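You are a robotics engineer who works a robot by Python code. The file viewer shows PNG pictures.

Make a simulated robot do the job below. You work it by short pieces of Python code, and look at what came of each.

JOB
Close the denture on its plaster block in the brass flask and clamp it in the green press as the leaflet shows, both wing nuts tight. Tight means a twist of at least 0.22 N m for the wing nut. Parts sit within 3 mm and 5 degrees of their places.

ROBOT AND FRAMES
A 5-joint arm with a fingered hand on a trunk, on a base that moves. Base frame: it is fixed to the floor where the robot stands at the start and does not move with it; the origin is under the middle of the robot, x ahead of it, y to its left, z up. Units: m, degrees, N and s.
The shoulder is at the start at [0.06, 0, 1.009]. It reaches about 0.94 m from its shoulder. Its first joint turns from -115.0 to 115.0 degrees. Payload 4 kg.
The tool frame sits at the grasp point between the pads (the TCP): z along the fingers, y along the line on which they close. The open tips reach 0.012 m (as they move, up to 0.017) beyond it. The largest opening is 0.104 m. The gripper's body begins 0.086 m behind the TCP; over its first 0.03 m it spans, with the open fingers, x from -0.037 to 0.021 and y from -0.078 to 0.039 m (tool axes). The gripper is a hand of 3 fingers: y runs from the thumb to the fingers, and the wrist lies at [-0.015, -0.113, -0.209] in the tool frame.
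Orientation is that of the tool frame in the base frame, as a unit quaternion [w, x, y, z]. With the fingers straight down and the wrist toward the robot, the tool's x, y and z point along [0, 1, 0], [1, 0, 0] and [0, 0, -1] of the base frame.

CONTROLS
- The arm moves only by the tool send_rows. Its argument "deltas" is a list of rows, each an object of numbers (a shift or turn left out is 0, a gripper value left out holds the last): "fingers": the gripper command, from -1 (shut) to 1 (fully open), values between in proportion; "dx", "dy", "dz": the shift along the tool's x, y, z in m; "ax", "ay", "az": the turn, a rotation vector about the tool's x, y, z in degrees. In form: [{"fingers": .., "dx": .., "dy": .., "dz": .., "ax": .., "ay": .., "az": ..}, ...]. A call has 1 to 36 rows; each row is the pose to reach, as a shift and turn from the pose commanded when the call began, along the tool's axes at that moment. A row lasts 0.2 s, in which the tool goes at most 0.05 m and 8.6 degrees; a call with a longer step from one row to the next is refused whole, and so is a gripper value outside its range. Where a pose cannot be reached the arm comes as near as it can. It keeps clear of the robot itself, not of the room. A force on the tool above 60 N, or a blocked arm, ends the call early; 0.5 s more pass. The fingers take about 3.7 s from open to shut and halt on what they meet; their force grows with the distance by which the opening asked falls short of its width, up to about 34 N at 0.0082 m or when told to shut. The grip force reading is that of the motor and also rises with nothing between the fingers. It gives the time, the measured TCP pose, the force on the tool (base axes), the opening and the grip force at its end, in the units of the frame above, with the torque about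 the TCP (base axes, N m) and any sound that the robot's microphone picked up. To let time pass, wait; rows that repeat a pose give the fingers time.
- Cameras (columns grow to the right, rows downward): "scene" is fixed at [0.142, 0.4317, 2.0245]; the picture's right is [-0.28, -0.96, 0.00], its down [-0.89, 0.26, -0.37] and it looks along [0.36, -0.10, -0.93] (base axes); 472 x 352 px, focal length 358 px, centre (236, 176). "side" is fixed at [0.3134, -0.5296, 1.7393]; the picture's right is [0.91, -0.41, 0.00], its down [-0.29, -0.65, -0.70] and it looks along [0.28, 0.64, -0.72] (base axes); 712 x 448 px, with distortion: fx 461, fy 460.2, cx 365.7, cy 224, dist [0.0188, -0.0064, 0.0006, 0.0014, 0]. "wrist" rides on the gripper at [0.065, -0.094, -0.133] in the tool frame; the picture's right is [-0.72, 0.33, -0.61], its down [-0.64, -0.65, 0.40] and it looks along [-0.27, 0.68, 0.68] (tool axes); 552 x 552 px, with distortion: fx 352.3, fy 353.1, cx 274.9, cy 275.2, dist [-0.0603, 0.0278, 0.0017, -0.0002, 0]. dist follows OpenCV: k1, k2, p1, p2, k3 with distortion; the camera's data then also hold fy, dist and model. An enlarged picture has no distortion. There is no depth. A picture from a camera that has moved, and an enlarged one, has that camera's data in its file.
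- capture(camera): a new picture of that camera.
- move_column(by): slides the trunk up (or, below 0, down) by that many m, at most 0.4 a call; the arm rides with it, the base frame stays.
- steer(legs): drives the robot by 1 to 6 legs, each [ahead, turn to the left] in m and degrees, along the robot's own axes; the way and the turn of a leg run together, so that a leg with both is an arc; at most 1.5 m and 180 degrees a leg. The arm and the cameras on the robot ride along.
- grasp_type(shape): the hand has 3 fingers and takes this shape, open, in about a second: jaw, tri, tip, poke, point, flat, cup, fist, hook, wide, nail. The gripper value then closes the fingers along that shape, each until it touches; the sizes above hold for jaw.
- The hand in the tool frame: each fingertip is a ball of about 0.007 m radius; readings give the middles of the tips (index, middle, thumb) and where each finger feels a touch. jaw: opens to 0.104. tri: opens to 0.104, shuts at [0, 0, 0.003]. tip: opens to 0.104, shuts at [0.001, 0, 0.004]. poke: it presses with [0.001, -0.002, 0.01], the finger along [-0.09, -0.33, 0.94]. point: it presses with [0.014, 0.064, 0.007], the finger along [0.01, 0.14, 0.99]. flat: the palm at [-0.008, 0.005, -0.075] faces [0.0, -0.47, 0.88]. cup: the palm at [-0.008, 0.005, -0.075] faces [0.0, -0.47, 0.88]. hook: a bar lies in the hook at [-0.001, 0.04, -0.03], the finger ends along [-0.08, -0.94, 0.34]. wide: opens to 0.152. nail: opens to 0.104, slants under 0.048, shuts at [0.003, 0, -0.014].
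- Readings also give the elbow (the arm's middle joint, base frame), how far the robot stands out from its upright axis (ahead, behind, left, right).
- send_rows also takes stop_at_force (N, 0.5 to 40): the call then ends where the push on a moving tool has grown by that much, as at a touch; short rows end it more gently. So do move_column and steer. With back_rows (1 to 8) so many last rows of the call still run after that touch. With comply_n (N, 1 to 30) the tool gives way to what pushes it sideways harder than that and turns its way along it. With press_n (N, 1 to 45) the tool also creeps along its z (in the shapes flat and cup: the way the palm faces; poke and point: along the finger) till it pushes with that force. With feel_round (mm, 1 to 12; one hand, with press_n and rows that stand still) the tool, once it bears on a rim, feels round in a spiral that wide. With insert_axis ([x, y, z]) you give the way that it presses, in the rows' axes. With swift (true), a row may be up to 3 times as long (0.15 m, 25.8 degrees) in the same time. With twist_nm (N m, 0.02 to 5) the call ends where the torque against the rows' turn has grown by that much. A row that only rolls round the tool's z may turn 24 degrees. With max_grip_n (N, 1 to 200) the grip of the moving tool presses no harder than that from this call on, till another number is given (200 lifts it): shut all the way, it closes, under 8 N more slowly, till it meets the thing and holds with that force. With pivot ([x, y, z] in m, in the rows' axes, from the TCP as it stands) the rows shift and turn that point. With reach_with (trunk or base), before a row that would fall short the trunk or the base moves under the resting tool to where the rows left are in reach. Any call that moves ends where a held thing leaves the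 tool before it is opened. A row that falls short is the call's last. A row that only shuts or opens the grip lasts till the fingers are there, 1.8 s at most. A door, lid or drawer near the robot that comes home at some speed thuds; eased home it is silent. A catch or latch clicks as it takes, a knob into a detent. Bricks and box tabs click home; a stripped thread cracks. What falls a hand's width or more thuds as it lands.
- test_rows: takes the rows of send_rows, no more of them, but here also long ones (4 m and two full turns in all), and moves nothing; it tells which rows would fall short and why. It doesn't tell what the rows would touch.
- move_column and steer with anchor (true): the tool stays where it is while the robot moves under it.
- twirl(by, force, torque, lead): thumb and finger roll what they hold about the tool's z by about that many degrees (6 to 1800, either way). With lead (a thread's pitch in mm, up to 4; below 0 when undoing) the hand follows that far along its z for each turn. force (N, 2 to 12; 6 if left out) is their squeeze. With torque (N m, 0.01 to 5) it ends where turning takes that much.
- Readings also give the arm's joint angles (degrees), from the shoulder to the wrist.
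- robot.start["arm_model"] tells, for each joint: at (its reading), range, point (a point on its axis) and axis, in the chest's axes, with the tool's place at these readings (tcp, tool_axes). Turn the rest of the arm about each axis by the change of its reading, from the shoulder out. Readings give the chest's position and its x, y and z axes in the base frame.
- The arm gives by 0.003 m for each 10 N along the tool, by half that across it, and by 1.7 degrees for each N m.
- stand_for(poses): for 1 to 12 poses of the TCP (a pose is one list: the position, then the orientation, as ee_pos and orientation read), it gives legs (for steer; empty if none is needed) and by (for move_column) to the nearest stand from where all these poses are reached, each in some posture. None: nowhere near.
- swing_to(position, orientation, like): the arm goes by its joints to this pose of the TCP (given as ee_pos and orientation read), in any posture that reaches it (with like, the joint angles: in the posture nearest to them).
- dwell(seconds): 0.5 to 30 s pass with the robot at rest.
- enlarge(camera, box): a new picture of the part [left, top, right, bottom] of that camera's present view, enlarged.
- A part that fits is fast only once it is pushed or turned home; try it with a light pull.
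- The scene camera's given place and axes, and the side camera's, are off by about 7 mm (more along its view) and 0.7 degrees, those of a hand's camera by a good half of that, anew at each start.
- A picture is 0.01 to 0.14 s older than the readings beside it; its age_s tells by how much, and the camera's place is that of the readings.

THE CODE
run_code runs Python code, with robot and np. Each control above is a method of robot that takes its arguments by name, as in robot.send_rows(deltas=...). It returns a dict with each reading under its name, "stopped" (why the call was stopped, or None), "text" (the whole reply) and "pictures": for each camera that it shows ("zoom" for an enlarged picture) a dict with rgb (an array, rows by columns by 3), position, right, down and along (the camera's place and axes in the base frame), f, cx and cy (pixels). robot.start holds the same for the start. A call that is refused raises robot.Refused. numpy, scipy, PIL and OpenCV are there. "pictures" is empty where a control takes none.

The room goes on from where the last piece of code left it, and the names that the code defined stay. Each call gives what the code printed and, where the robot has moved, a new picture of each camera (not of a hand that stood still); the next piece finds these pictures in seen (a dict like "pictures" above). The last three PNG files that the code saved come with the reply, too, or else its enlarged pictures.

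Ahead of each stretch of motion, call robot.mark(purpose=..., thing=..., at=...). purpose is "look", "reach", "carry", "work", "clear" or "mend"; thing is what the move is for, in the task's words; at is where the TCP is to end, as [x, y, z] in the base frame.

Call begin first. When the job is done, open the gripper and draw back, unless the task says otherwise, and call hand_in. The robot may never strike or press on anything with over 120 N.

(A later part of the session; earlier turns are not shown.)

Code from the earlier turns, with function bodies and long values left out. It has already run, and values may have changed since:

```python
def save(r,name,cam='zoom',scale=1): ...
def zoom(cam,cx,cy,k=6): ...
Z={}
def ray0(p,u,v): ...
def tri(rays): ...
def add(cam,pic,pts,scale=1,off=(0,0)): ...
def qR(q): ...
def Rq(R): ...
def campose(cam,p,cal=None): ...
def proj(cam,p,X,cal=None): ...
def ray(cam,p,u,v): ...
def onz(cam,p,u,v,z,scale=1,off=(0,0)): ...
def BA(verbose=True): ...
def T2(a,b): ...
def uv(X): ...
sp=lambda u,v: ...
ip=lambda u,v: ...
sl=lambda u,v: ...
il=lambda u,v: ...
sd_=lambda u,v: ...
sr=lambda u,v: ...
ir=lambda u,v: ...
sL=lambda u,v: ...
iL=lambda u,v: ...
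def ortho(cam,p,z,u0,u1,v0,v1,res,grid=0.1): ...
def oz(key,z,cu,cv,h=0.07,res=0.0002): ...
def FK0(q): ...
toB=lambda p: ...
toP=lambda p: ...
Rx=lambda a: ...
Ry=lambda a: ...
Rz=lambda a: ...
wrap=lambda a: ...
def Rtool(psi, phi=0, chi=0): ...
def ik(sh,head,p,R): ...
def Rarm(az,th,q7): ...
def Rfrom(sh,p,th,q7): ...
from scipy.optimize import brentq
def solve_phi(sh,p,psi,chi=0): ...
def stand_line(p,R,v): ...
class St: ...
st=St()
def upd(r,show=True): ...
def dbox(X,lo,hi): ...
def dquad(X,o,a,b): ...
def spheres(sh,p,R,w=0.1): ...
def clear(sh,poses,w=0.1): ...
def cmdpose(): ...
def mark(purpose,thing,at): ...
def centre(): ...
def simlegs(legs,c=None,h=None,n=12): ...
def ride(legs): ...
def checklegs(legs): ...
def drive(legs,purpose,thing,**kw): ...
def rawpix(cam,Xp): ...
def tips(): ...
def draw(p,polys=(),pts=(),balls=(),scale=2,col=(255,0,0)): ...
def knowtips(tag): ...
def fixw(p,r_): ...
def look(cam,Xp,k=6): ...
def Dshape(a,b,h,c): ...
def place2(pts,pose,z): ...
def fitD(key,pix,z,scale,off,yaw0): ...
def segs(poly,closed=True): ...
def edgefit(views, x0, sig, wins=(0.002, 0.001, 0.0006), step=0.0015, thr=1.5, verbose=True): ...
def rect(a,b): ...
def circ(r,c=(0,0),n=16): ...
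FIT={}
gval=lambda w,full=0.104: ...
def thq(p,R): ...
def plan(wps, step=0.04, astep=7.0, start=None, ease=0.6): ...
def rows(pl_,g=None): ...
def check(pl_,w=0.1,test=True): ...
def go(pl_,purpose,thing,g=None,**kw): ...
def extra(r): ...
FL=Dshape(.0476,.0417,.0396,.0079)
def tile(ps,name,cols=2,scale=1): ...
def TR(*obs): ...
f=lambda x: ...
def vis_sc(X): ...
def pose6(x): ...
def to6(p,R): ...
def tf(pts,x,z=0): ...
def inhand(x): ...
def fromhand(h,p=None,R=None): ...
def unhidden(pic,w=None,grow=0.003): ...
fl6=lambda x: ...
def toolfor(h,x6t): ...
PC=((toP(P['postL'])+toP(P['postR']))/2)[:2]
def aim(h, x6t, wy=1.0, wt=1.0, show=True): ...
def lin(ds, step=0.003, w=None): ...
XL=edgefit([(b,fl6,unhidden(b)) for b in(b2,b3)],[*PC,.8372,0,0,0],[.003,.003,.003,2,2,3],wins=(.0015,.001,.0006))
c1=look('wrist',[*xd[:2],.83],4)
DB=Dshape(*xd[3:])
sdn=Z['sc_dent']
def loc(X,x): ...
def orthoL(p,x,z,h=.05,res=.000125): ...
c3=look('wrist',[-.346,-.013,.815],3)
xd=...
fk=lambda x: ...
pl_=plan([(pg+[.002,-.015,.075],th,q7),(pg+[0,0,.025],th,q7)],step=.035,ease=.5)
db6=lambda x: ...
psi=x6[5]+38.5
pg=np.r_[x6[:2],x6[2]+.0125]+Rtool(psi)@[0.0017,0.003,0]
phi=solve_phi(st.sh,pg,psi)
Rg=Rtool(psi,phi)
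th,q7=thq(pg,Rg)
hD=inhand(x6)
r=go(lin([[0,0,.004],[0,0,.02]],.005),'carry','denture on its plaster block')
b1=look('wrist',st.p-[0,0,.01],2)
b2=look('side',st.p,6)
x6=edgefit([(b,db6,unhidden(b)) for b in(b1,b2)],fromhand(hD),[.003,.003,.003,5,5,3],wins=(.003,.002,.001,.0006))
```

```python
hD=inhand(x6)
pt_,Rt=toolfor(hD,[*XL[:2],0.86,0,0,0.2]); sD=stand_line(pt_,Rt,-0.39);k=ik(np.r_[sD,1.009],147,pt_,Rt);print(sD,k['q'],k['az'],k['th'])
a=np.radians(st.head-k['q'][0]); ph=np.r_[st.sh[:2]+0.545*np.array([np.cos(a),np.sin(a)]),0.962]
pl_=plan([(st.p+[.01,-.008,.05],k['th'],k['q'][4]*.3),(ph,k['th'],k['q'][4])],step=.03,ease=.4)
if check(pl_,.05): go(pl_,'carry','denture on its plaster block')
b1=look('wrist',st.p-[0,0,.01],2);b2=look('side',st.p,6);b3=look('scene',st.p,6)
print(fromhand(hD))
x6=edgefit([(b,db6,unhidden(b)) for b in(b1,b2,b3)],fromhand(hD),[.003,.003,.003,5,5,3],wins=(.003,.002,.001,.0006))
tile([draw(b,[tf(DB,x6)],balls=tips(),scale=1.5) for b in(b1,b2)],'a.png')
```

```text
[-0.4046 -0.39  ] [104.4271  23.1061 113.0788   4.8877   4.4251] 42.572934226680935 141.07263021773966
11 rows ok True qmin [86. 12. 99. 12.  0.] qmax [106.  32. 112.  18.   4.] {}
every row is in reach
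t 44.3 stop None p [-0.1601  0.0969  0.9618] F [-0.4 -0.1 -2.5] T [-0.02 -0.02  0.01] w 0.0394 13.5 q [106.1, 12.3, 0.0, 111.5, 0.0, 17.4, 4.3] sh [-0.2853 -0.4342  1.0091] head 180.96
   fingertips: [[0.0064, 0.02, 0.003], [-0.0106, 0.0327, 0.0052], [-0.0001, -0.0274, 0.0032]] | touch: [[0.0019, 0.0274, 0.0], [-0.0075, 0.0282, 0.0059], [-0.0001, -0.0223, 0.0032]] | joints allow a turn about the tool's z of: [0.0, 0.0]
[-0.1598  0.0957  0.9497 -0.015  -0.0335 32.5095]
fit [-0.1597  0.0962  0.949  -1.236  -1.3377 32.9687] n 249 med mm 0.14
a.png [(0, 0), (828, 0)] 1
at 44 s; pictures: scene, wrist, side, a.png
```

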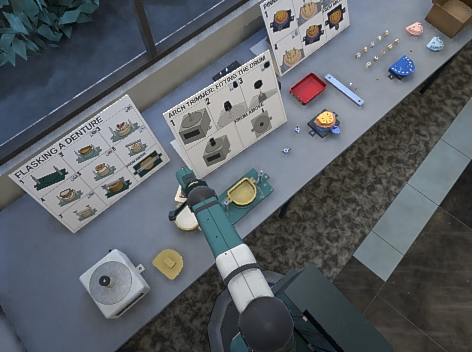

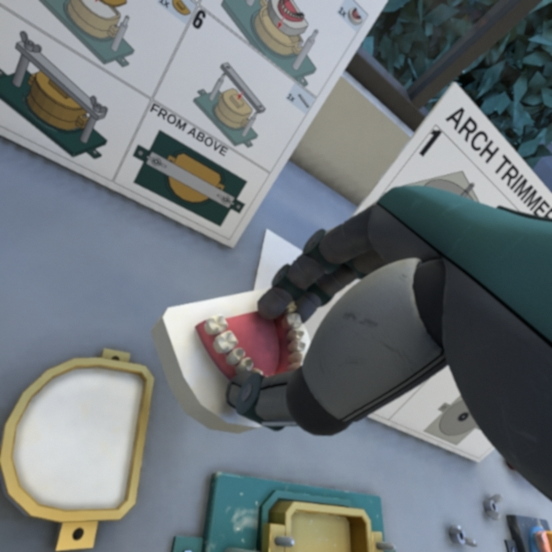

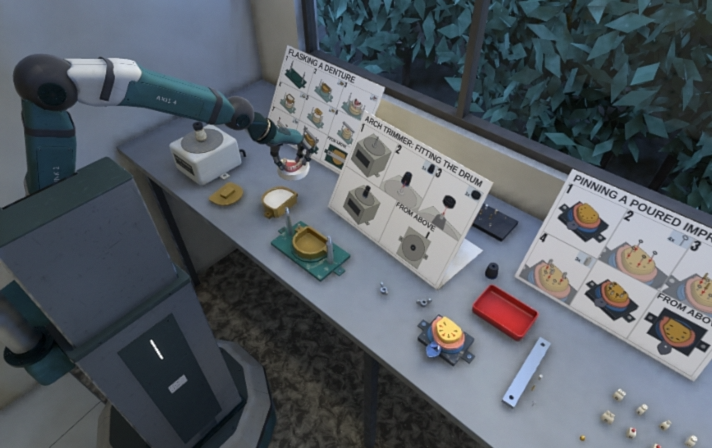

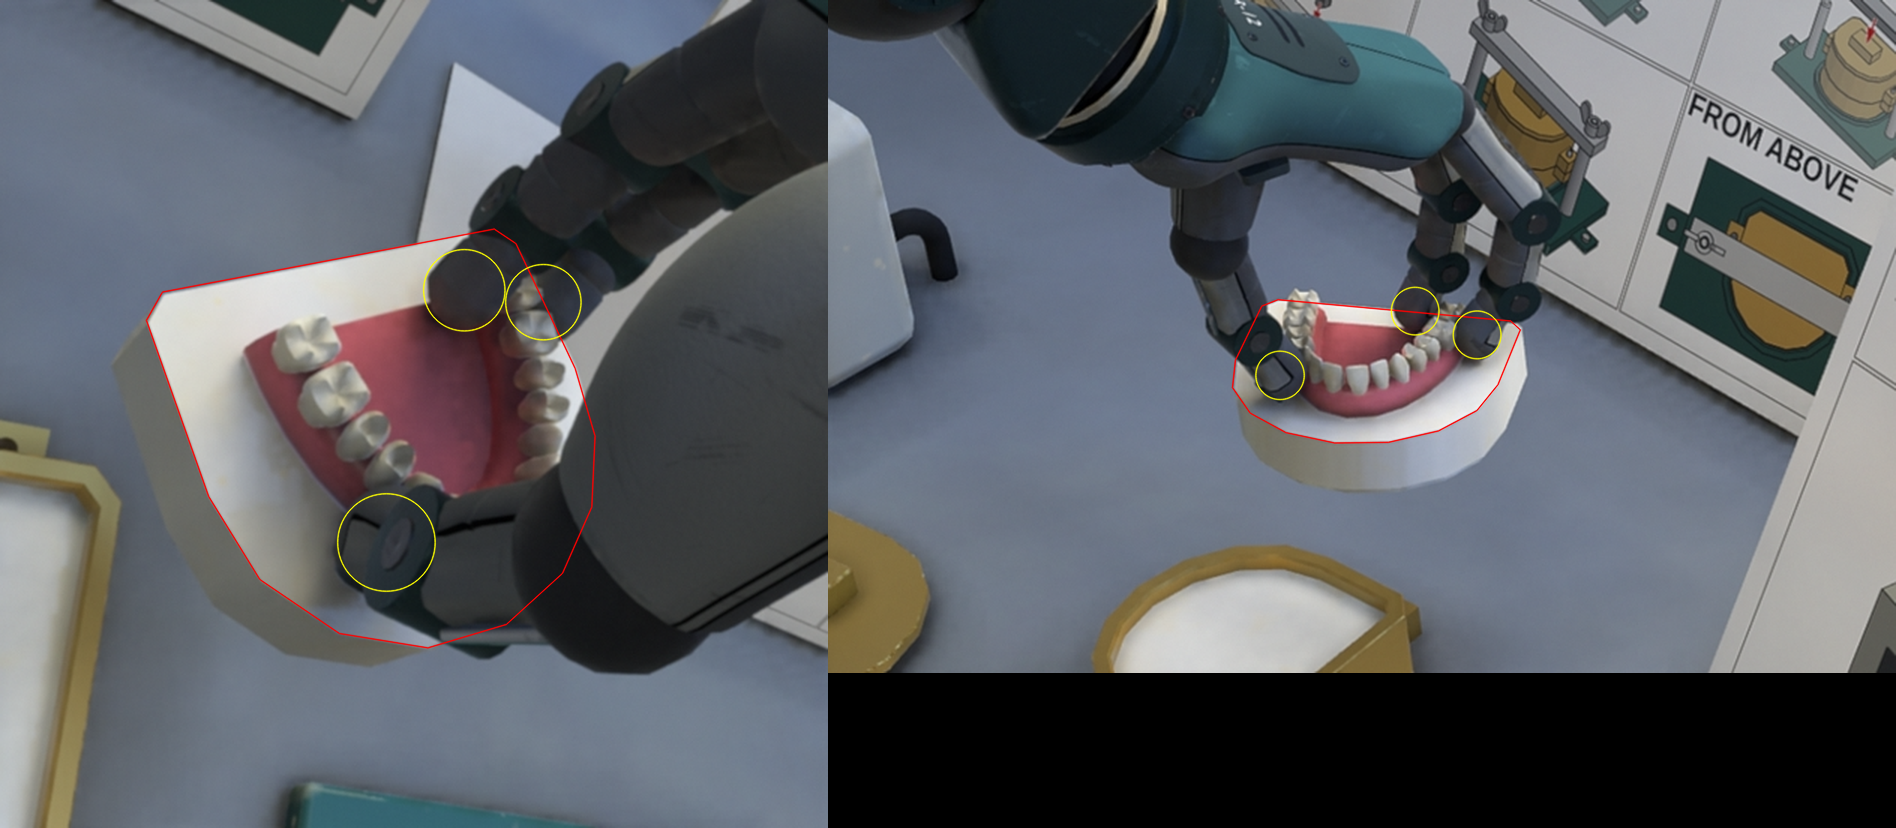

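```python
hD=inhand(x6)
pt_,Rt=toolfor(hD,[*XL[:2],0.86,0,0,0.2+0.8])
def offafter(legs,p,R): e=ride(legs)[-1]; return ik(e[0],e[4],p,R)['off']
L=brentq(lambda L:offafter([[L,-29]],pt_,Rt),0.02,0.3);e=ride([[L,-29]])[-1];print(L,ik(e[0],e[4],pt_,Rt))
drive([[L,-29]],'carry','denture on its plaster block')
b1=look('wrist',st.p-[0,0,.01],2);b2=look('side',st.p,6);b3=look('scene',st.p,6)
print(fromhand(hD))
x6=edgefit([(b,db6,unhidden(b)) for b in(b1,b2,b3)],fromhand(hD),[.003,.003,.003,5,5,3],wins=(.003,.002,.001,.0006))
tile([draw(b,[tf(DB,x6)],balls=tips(),scale=1.5) for b in(b1,b2)],'a.png')
```

```text
0.0900920554673648 {'q': array([107.1448,  18.5736, 120.6114,   1.0228,   6.8904]), 'az': np.float64(44.81984304931203), 'th': np.float64(140.2077741617105), 'off': np.float64(1.776151431439534e-11), 'D': np.float64(0.4088854649837621), 'ok': np.True_, 'elbow': array([-0.2632, -0.283 ,  1.3188]), 'w': array([-0.0787, -0.0997,  1.075 ])}
end sh [-0.365  -0.3841  1.0091] head 152.0 tcp [0.002  0.0197 0.9618] arm {'postL': (0.036, 'thumb')} max v -0.412 leg 0.608 wall 0.538
t 46.6 stop None p [0.0113 0.0152 0.9623] F [ 0.4  1.  -1.5] T [-0.04 -0.01  0.01] w 0.0403 13.6 q [106.2, 12.4, 0.0, 111.4, 0.0, 17.5, 4.6] sh [-0.3625 -0.3826  1.0099] head 151.09
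time: 46.6
[ 0.0113  0.0144  0.9495 -1.6367 -0.343   2.8014]
fit [ 0.0111  0.0137  0.9512 -1.0339 -0.9898  2.4292] n 221 med mm 0.08
a.png [(0, 0), (828, 0)] 1
at 47 s; pictures: scene, wrist, side, a.png
```

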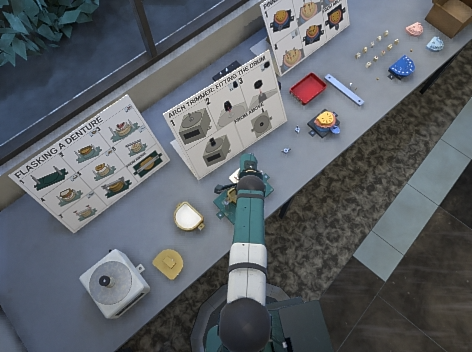

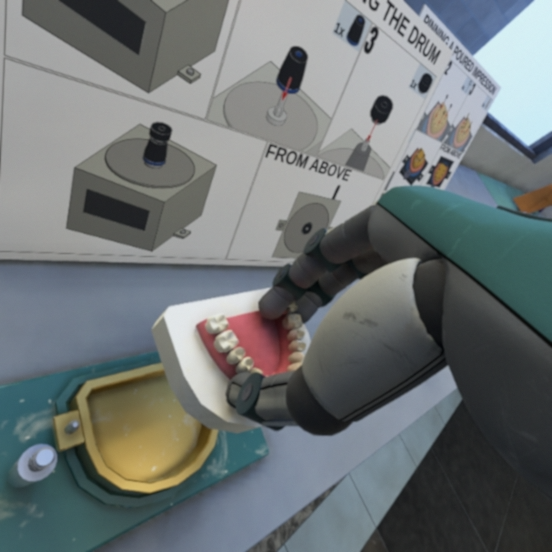

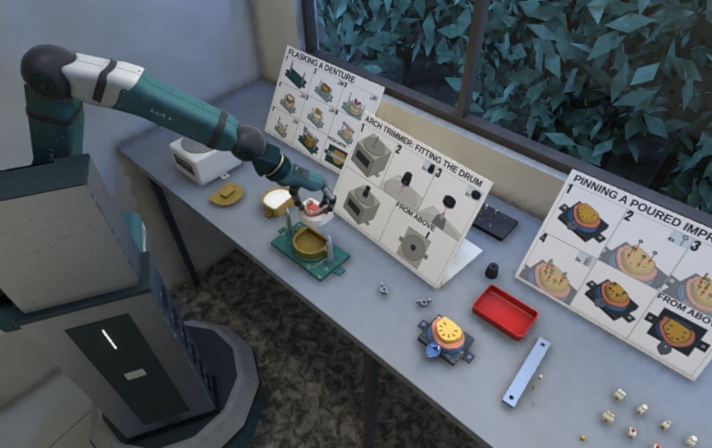

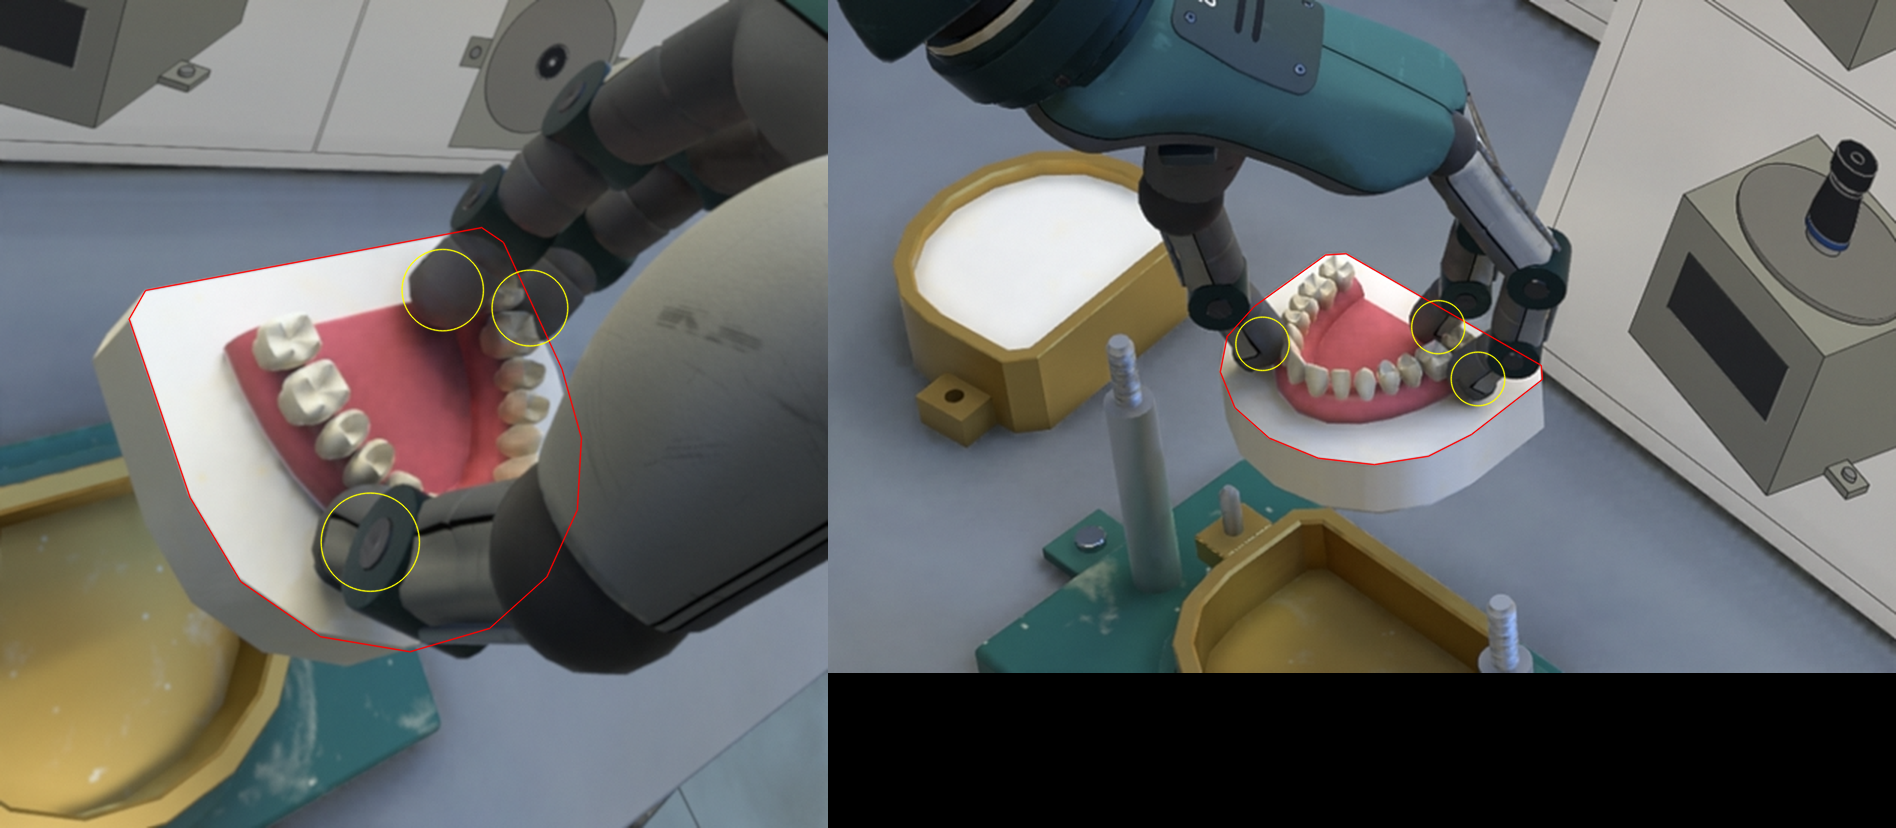

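```python
hD=inhand(x6)
XL=np.array([-0.0035,0.0019,0.8376,0,0,0.15]);TD=np.array([XL[0],XL[1]+.0005,.864,0,0,XL[5]])
w=aim(hD,TD,wy=1.5); pl_=plan([(w[0]+[0.002,0.002,.06],w[1],w[2]),w],step=.022,ease=.4)
if check(pl_,.06): go(pl_,'carry','denture on its plaster block')
def views(k1=1.8,dz=-.01): return look('wrist',st.p+[0,0,dz],k1),look('side',st.p+[0,0,dz],6),look('scene',st.p+[0,0,dz],6)
B=views()
x6=edgefit([(b,db6,unhidden(b)) for b in B],fromhand(hD),[.003,.003,.003,5,5,3],wins=(.002,.001,.0006))
tile([draw(b,[tf(DB,x6),tf(DB,x6,-.021),tf(FL,XL)],scale=1.5) for b in B],'a.png')
```

```text
aim [-0.003   0.0036  0.8751] left over deg [0.23 0.23 0.1 ]
6 rows ok True qmin [106.  12. 113.   3.   6.] qmax [106.  18. 120.  16.   7.] {'postR': (0.015, 'fing'), 'postL': (0.036, 'thenar')}
every row is in reach
t 48.3 stop None p [-0.0031  0.0037  0.8744] F [ 0.2 -0.1 -2. ] T [ 0.01  0.05 -0.02] w 0.0404 14.0 q [106.3, 18.4, 0.0, 120.2, 0.0, 2.5, 7.6] sh [-0.3636 -0.3818  1.0092] head 151.08
   fingertips: [[0.0064, 0.02, 0.003], [-0.0122, 0.032, 0.0042], [-0.0002, -0.0276, 0.0017]] | touch: [[0.0019, 0.0282, 0.0004], [-0.0088, 0.0287, 0.0052], [-0.0005, -0.0203, 0.0026]] | joints allow a turn about the tool's z of: [0.0, 0.0]
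fit [-0.0032  0.0027  0.8622  0.8759  0.3606 -0.0825] n 218 med mm 0.14
a.png [(0, 0), (828, 0), (0, 828)] 1
at 48 s; pictures: scene, wrist, side, a.png
```

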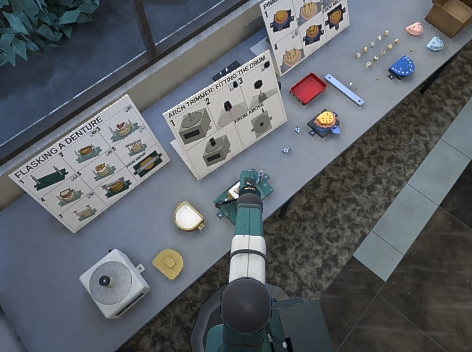

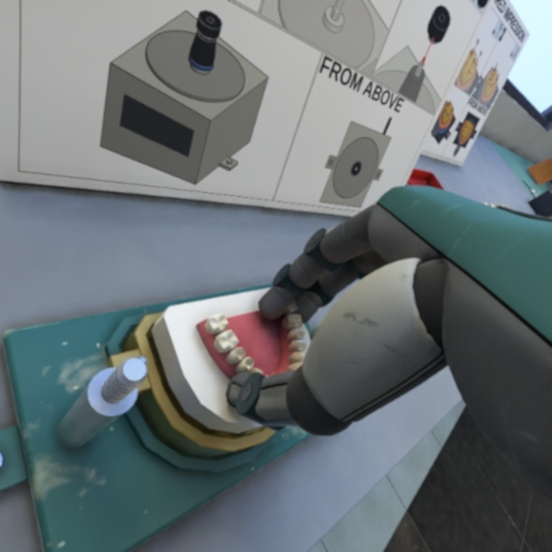

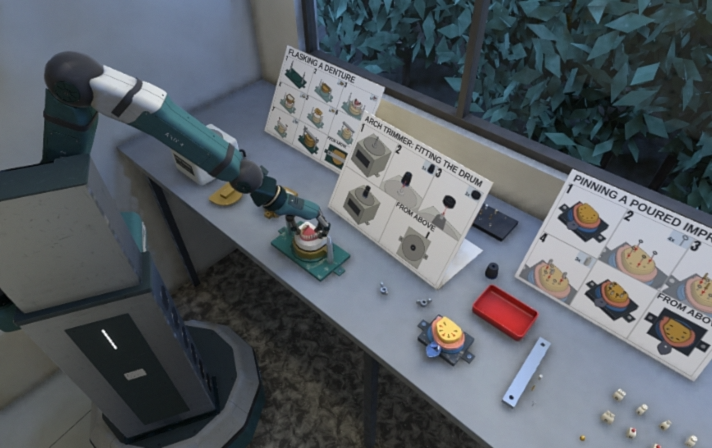

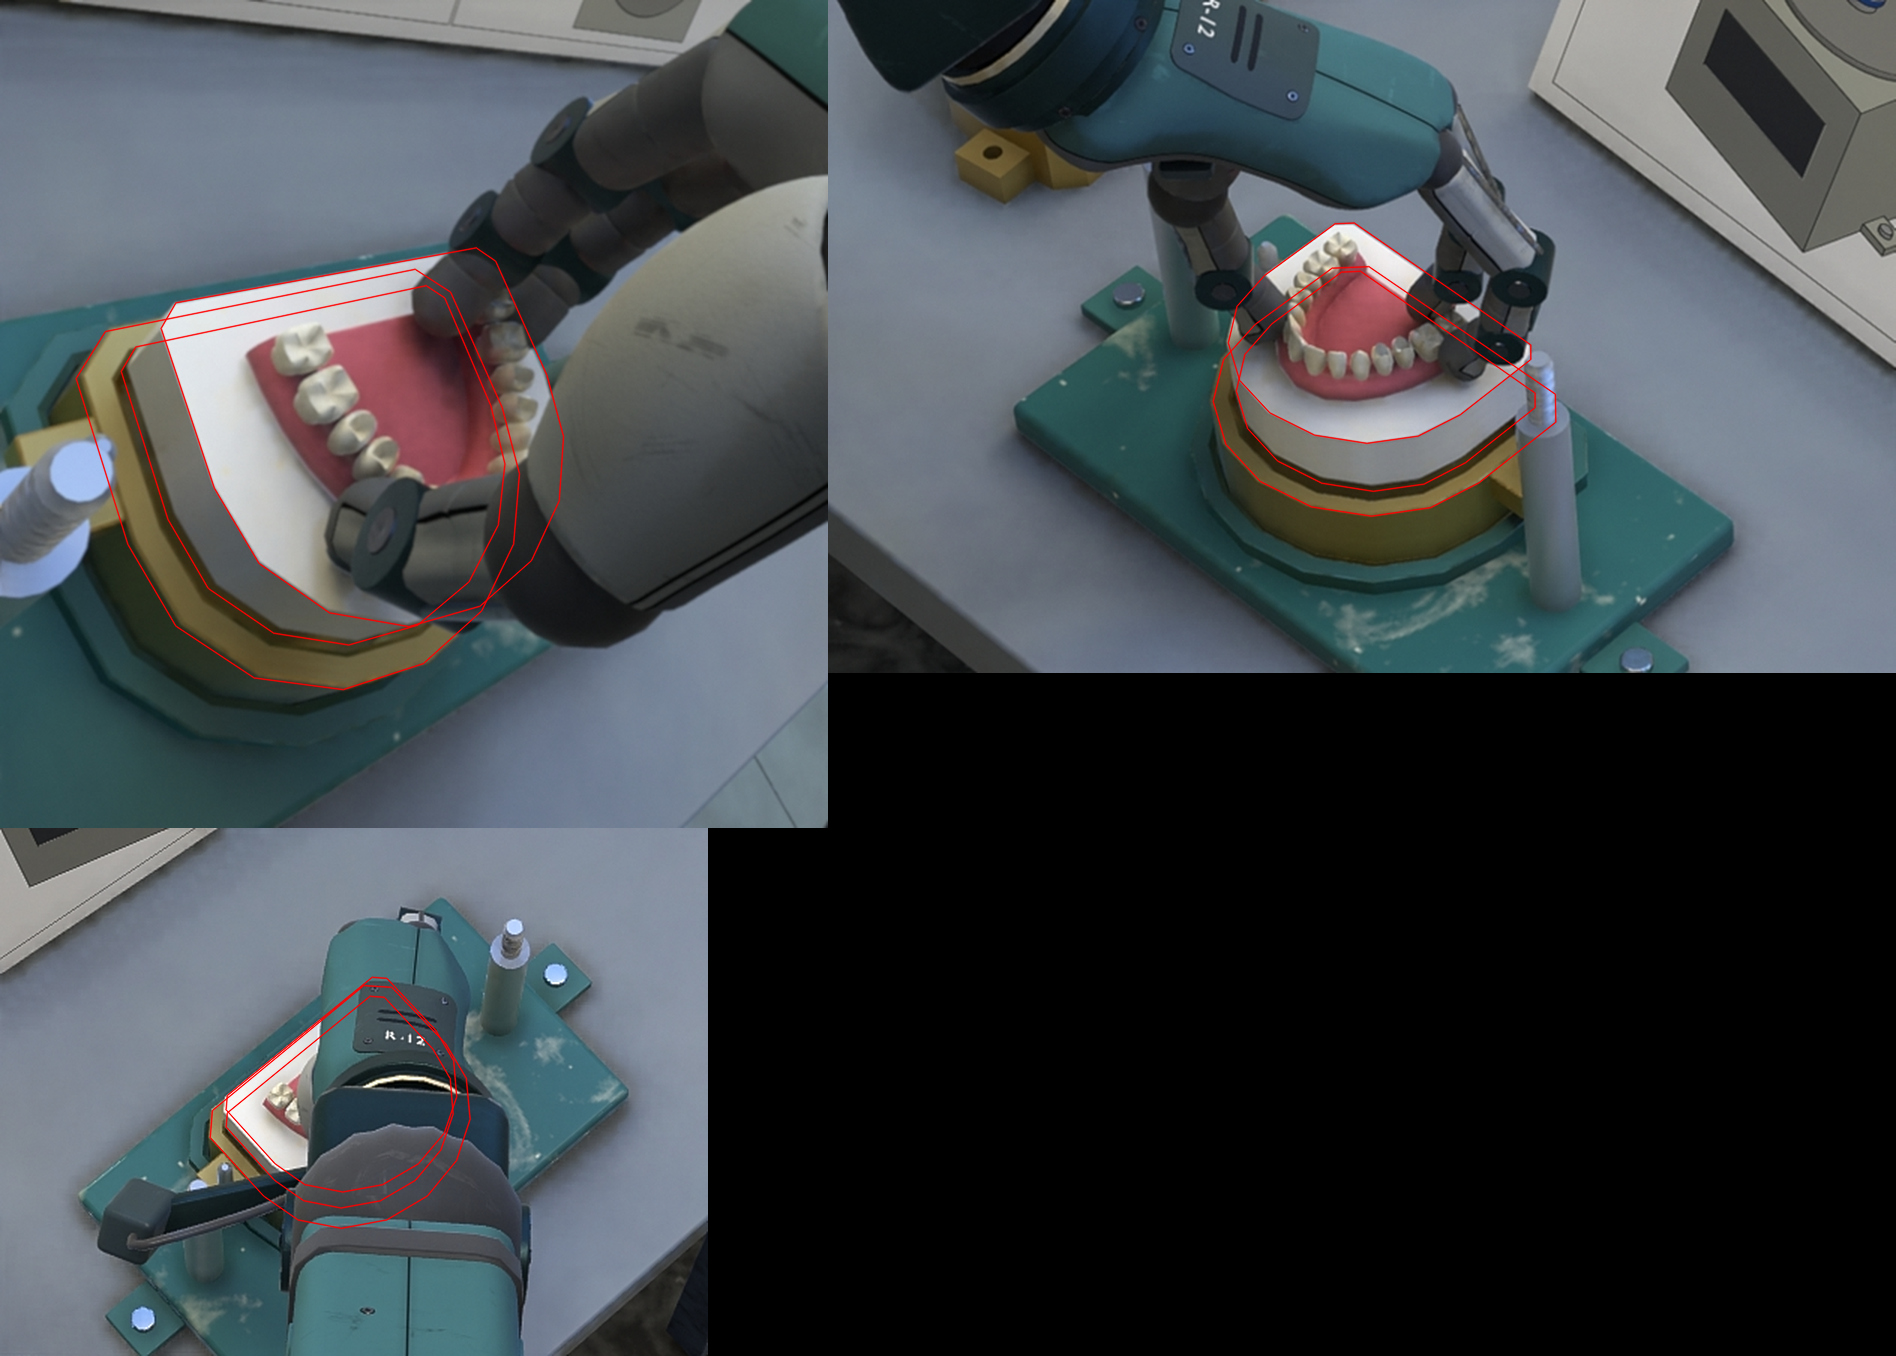

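```python
pl_=lin([[-.0002,-.0005,-.002],[-.0002,-.0005,-.028]],.003);check(pl_,.06)
r=go(pl_,'carry','denture on its plaster block',stop_at_force=4)
B=views()
x6=edgefit([(b,db6,unhidden(b)) for b in B],fromhand(hD)-[0,0,.001,0,0,0],[.003,.003,.003,5,5,3],wins=(.0015,.001,.0006))
tile([draw(b,[tf(DB,x6),tf(FL,XL)],scale=1.5) for b in B[:2]],'a.png')
```

```text
10 rows ok True qmin [106.  19. 120.  -2.   7.] qmax [106.  22. 121.   2.   7.] {'postL': (0.026, 'thenar'), 'postR': (0.014, 'fing')}
every row is in reach
t 50.9 stop stopped in row 10: the force on the tool changed by as much as was asked; the commanded pose now lies on the row's line, as far along as the tool got p [-0.0029  0.0024  0.8513] F [ 0.3 -0.1 -1.7] T [-0.02 -0.    0.01] w 0.0386 13.9 q [106.3, 21.2, 0.0, 120.8, 0.0, -0.9, 7.5] sh [-0.3636 -0.3832  1.0086] head 151.08
   fingertips: [[0.0061, 0.0206, 0.002], [-0.0122, 0.032, 0.0042], [-0.001, -0.0259, 0.003]] | touch: [[0.0021, 0.0281, -0.0008], [-0.0094, 0.0296, 0.0061], [-0.0012, -0.0208, 0.0033]] | joints allow a turn about the tool's z of: [0.0, 0.0] | stopped in row 10: the force on the tool changed by as much as was asked; the commanded pose now lies on the row's line, as far along as the tool got
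fit [-0.0027  0.002   0.839   0.0265  0.0106 -0.1245] n 212 med mm 0.15
a.png [(0, 0), (828, 0)] 1
at 51 s; pictures: scene, wrist, side, a.png
```

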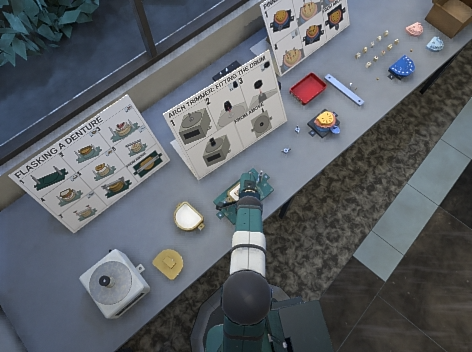

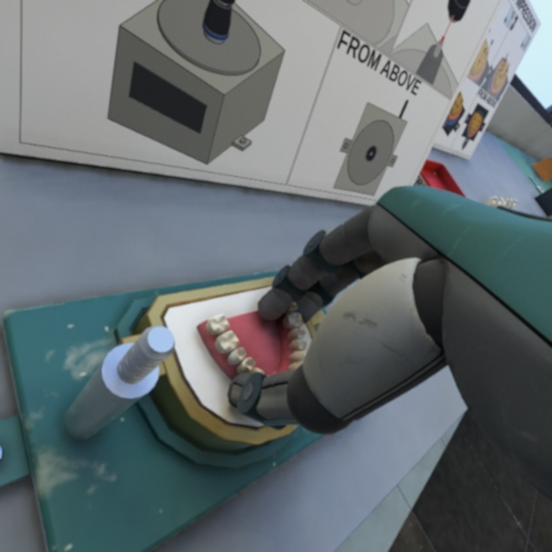

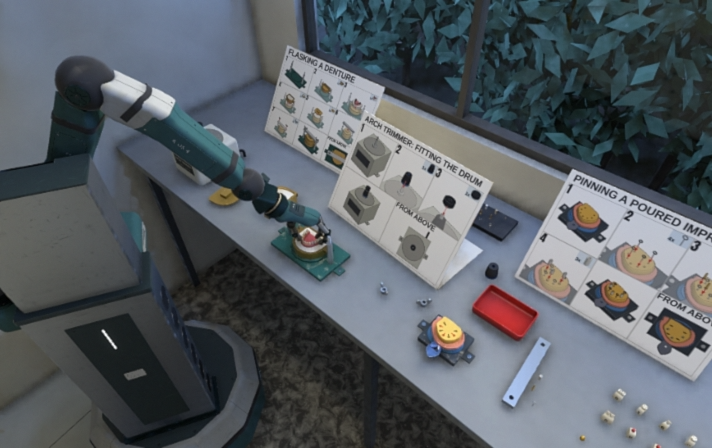

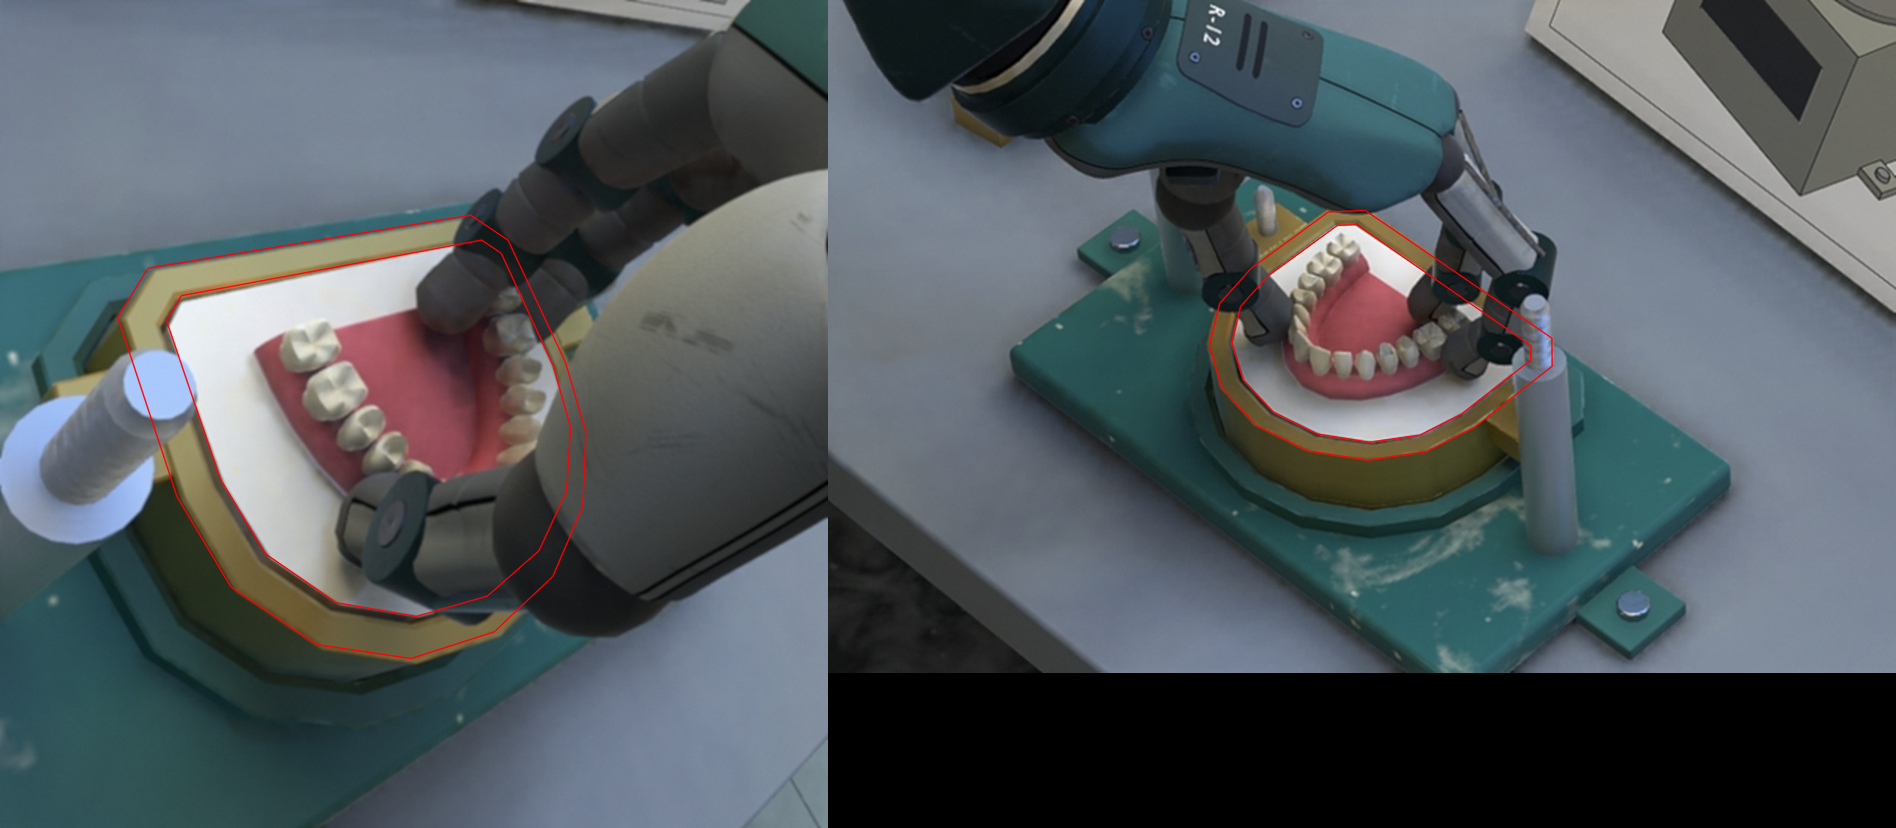

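```python
mark('clear','denture on its plaster block',st.p+[0,0,.1])
r=upd(robot.send_rows(deltas=[dict(fingers=gval(.064))]));extra(r)
s=cmdpose();th,q7=thq(*s)
pl_=plan([(s[0]+[0,0,.03],th,q7),(s[0]+[-.008,-.008,.095],143,0)],step=.025,ease=.4)
if check(pl_,.066): go(pl_,'clear','denture on its plaster block',[gval(.064)]*2+[gval(.09)]*(len(pl_[1])-2))
xr=FIT['sc_ring'];mark('reach','upper half of the brass flask',[*xr[:2],.83])
r=upd(robot.grasp_type(shape='wide'));extra(r)
drive([[0.12,9]],'reach','upper half of the brass flask')
b2=look('side',[*PC,.84],6);b3=look('scene',[*PC,.84],6)
xb=edgefit([(b,db6,unhidden(b)) for b in(b2,b3)],[*PC,.838,0,0,0],[.003,.003,.003,2,2,3],wins=(.001,.0006))
xl=edgefit([(b,fl6,unhidden(b)) for b in(b2,b3)],XL,[.003,.003,.003,2,2,3],wins=(.001,.0006))
c1=look('wrist',[*xr[:2],.83],2);c2=look('side',[*xr[:2],.83],6)
XR=edgefit([(b,fl6,unhidden(b)) for b in(c1,c2)],[*xr[:2],.832,0,0,xr[2]],[.003,.003,.003,.1,.1,3],wins=(.0012,.0006))
tile([draw(b,[tf(DB,xb),tf(FL,XR)],scale=1.5) for b in(b2,b3,c1,c2)],'a.png');PINV=(b2,b3)
```

```text
t 52.3 stop None p [-0.0033  0.0034  0.8507] F [ 0.5 -0.2 -0.3] T [-0.02  0.01 -0.03] w 0.0639 0.0 q [106.3, 21.4, 0.0, 120.8, 0.0, -1.0, 7.5] sh [-0.3638 -0.382   1.0097] head 151.07
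   mean force: [-0.77, 0.77, 0.19] | fingertips: [[0.0059, 0.039, 0.0034], [-0.0108, 0.0387, 0.0043], [-0.0003, -0.0398, 0.0035]] | joints allow a turn about the tool's z of: [0.0, 0.0]
6 rows ok True qmin [106.  10. 117.   0.   0.] qmax [106.  20. 121.  16.   7.] {'postL': (0.029, 'thenar'), 'postR': (0.014, 'fing')}
every row is in reach
t 54.0 stop None p [-0.0114 -0.0069  0.9462] F [-0.5  0.4 -1.3] T [0.04 0.01 0.01] w 0.0888 0.0 q [105.8, 10.0, 0.0, 116.7, 0.0, 16.3, -0.1] sh [-0.3637 -0.3841  1.0096] head 151.08
   fingertips: [[0.0063, 0.0525, 0.0043], [-0.0108, 0.0521, 0.0042], [-0.0002, -0.053, 0.0031]] | joints allow a turn about the tool's z of: [0.0, 0.0]
t 54.9 stop None p [-0.012  -0.0058  0.9451] F [-0.1 -0.5  0.2] T [-0.    0.02  0.  ] w 0.1496 0.1 q [105.8, 10.1, 0.0, 116.6, 0.0, 16.3, 0.0] sh [-0.3646 -0.3836  1.0086] head 151.08
   fingertips: [[0.0059, 0.0819, -0.0141], [-0.0123, 0.0807, -0.0114], [-0.0009, -0.0821, -0.0135]]
end sh [-0.4777 -0.3426  1.0086] head 160.1 tcp [-0.1884  0.0857  0.9451] arm {'postL': (0.027, 'thumb'), 'postR': (0.039, 'fing')} max v -0.363 leg 0.668 wall 0.429
t 56.4 stop None p [-0.1854  0.0847  0.9459] F [1.1 0.2 0.2] T [0.03 0.01 0.01] w 0.1517 0.1 q [105.8, 10.1, 0.0, 116.6, 0.0, 16.3, 0.0] sh [-0.4759 -0.3428  1.0094] head 159.92
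time: 56.4
fit [-0.0023  0.0029  0.8382  0.4774 -0.0862 -0.1518] n 330 med mm 0.11
fit [-0.0029  0.0021  0.8381  0.5142  0.432   0.1339] n 370 med mm 0.18
fit [ -0.2091   0.0647   0.8326   0.0592   0.4992 -83.8754] n 391 med mm 0.08
a.png [(0, 0), (1068, 0), (0, 673), (828, 673)] 1
at 56 s; pictures: scene, wrist, side, a.png
```

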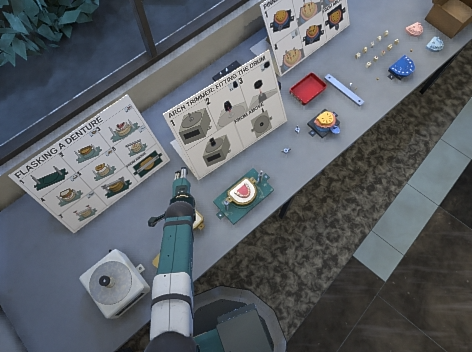

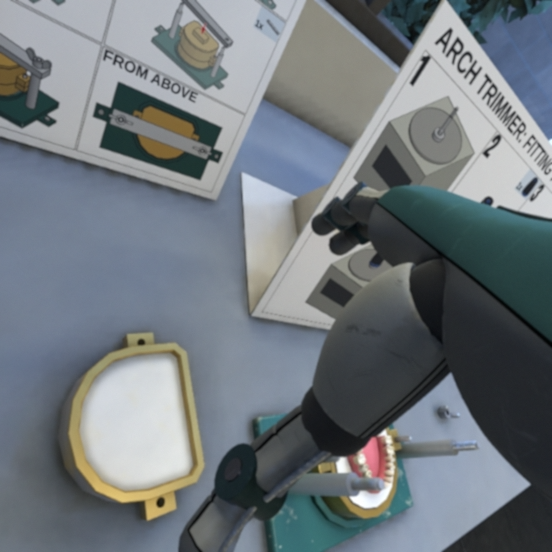

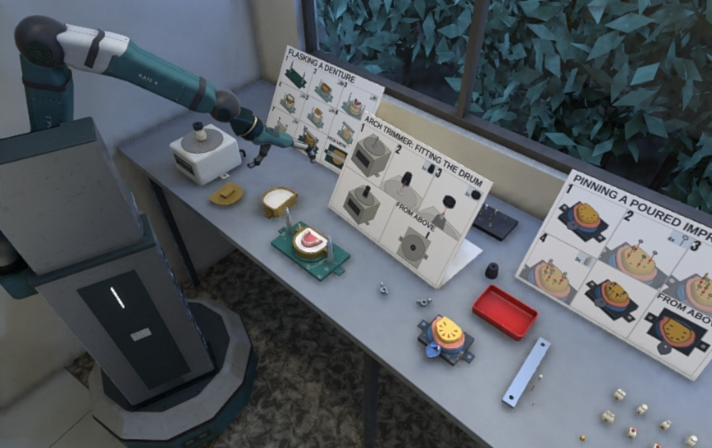

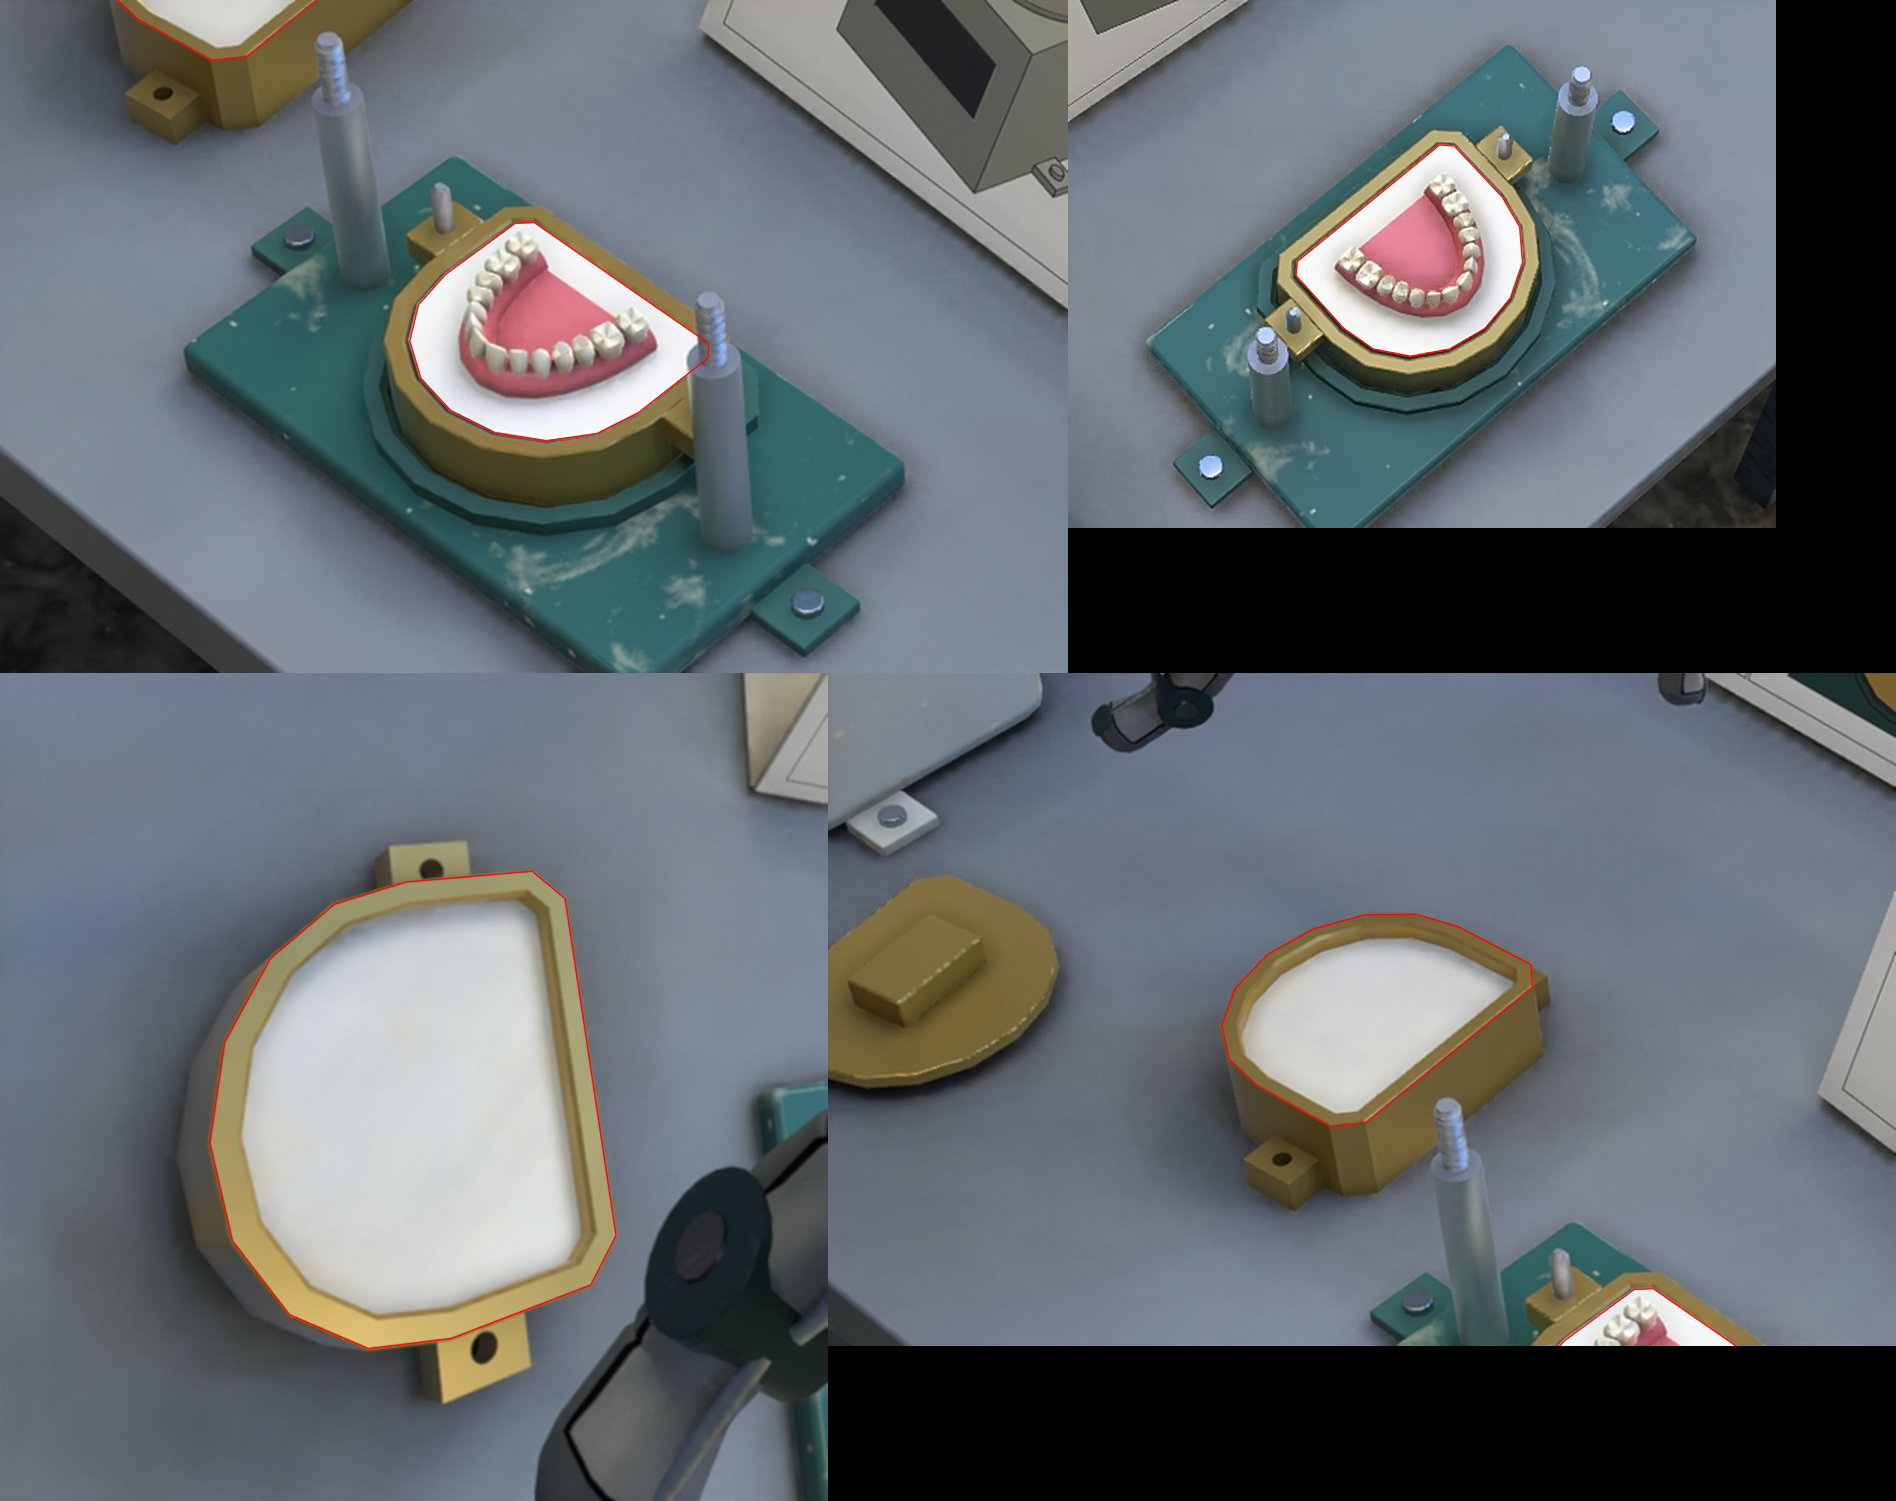

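```python
pinL=TR((b2,440,186,1.5,(0,0)),(b3,1293.5,311,1.5,(1068,0)))[0];pinR=toP(onz('scene',b3,1506.5,137,pinL[2],1.5,(712,0)));print(pinL,pinR,np.linalg.norm(pinL-pinR))
h1=TR((c1,484,1348,1.5,(0,673)),(c2,1281,1159,1.5,(828,673)))[0];h2=toP(onz('wrist',c1,431.5,870-673,h1[2],1.5));XR[3:5]=0;XR[2]=.8322
print([loc(h,XR[[0,1,5]]) for h in(h1,h2)],np.linalg.norm(h1-h2))
psi=XR[5]+151; pg=np.r_[XR[:2],0.8265]+Rtool(psi)@[-0.0011,0.003,0]
phi=solve_phi(st.sh,pg,psi);Rg=Rtool(psi,phi);th,q7=thq(pg,Rg);print(pg,phi)
pl_=plan([(pg+[.003,.003,.07],th,q7),(pg+[0,0,.03],th,q7)],step=.025,astep=5,ease=.5)
if check(pl_,.125): go(pl_,'reach','upper half of the brass flask',gval(.118,.152))
c1=look('wrist',XR[:3],1.8);c2=look('side',XR[:3],6)
x6=edgefit([(b,fl6,unhidden(b)) for b in(c1,c2)],XR,[.003,.003,.003,.1,.1,3],wins=(.0012,.0006))
tile([draw(b,[tf(FL,x6)],balls=tips(),scale=1.5) for b in(c1,c2)],'a.png')
```

```text
[-0.0573  0.0162  0.8563] [0.0519 0.0155 0.8563] 0.10921339560453974
[array([0.0549, 0.0137, 0.8132]), array([-0.0547,  0.0137,  0.8132])] 0.1095322380199361
[-0.2069  0.0671  0.8265] -8.520690754611573
7 rows ok True qmin [104.  10. 117.  -0. -14.] qmax [106.  16. 126.  16.  -2.] {}
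every row is in reach
t 58.3 stop None p [-0.2063  0.0673  0.8554] F [-1.1  0.8 -0.4] T [ 0.02  0.02 -0.02] w 0.1206 0.1 q [104.1, 16.4, 0.0, 126.2, 0.0, -0.2, -14.2] sh [-0.4766 -0.3421  1.0089] head 159.96
   fingertips: [[0.0062, 0.0654, -0.0026], [-0.011, 0.0658, 0.0008], [-0.0001, -0.0658, -0.0027]] | joints allow a turn about the tool's z of: [0.0, 0.0]
fit [ -0.2096   0.0648   0.8321  -0.0074   0.5747 -83.8675] n 322 med mm 0.1
a.png [(0, 0), (828, 0)] 1
at 58 s; pictures: scene, wrist, side, a.png
```

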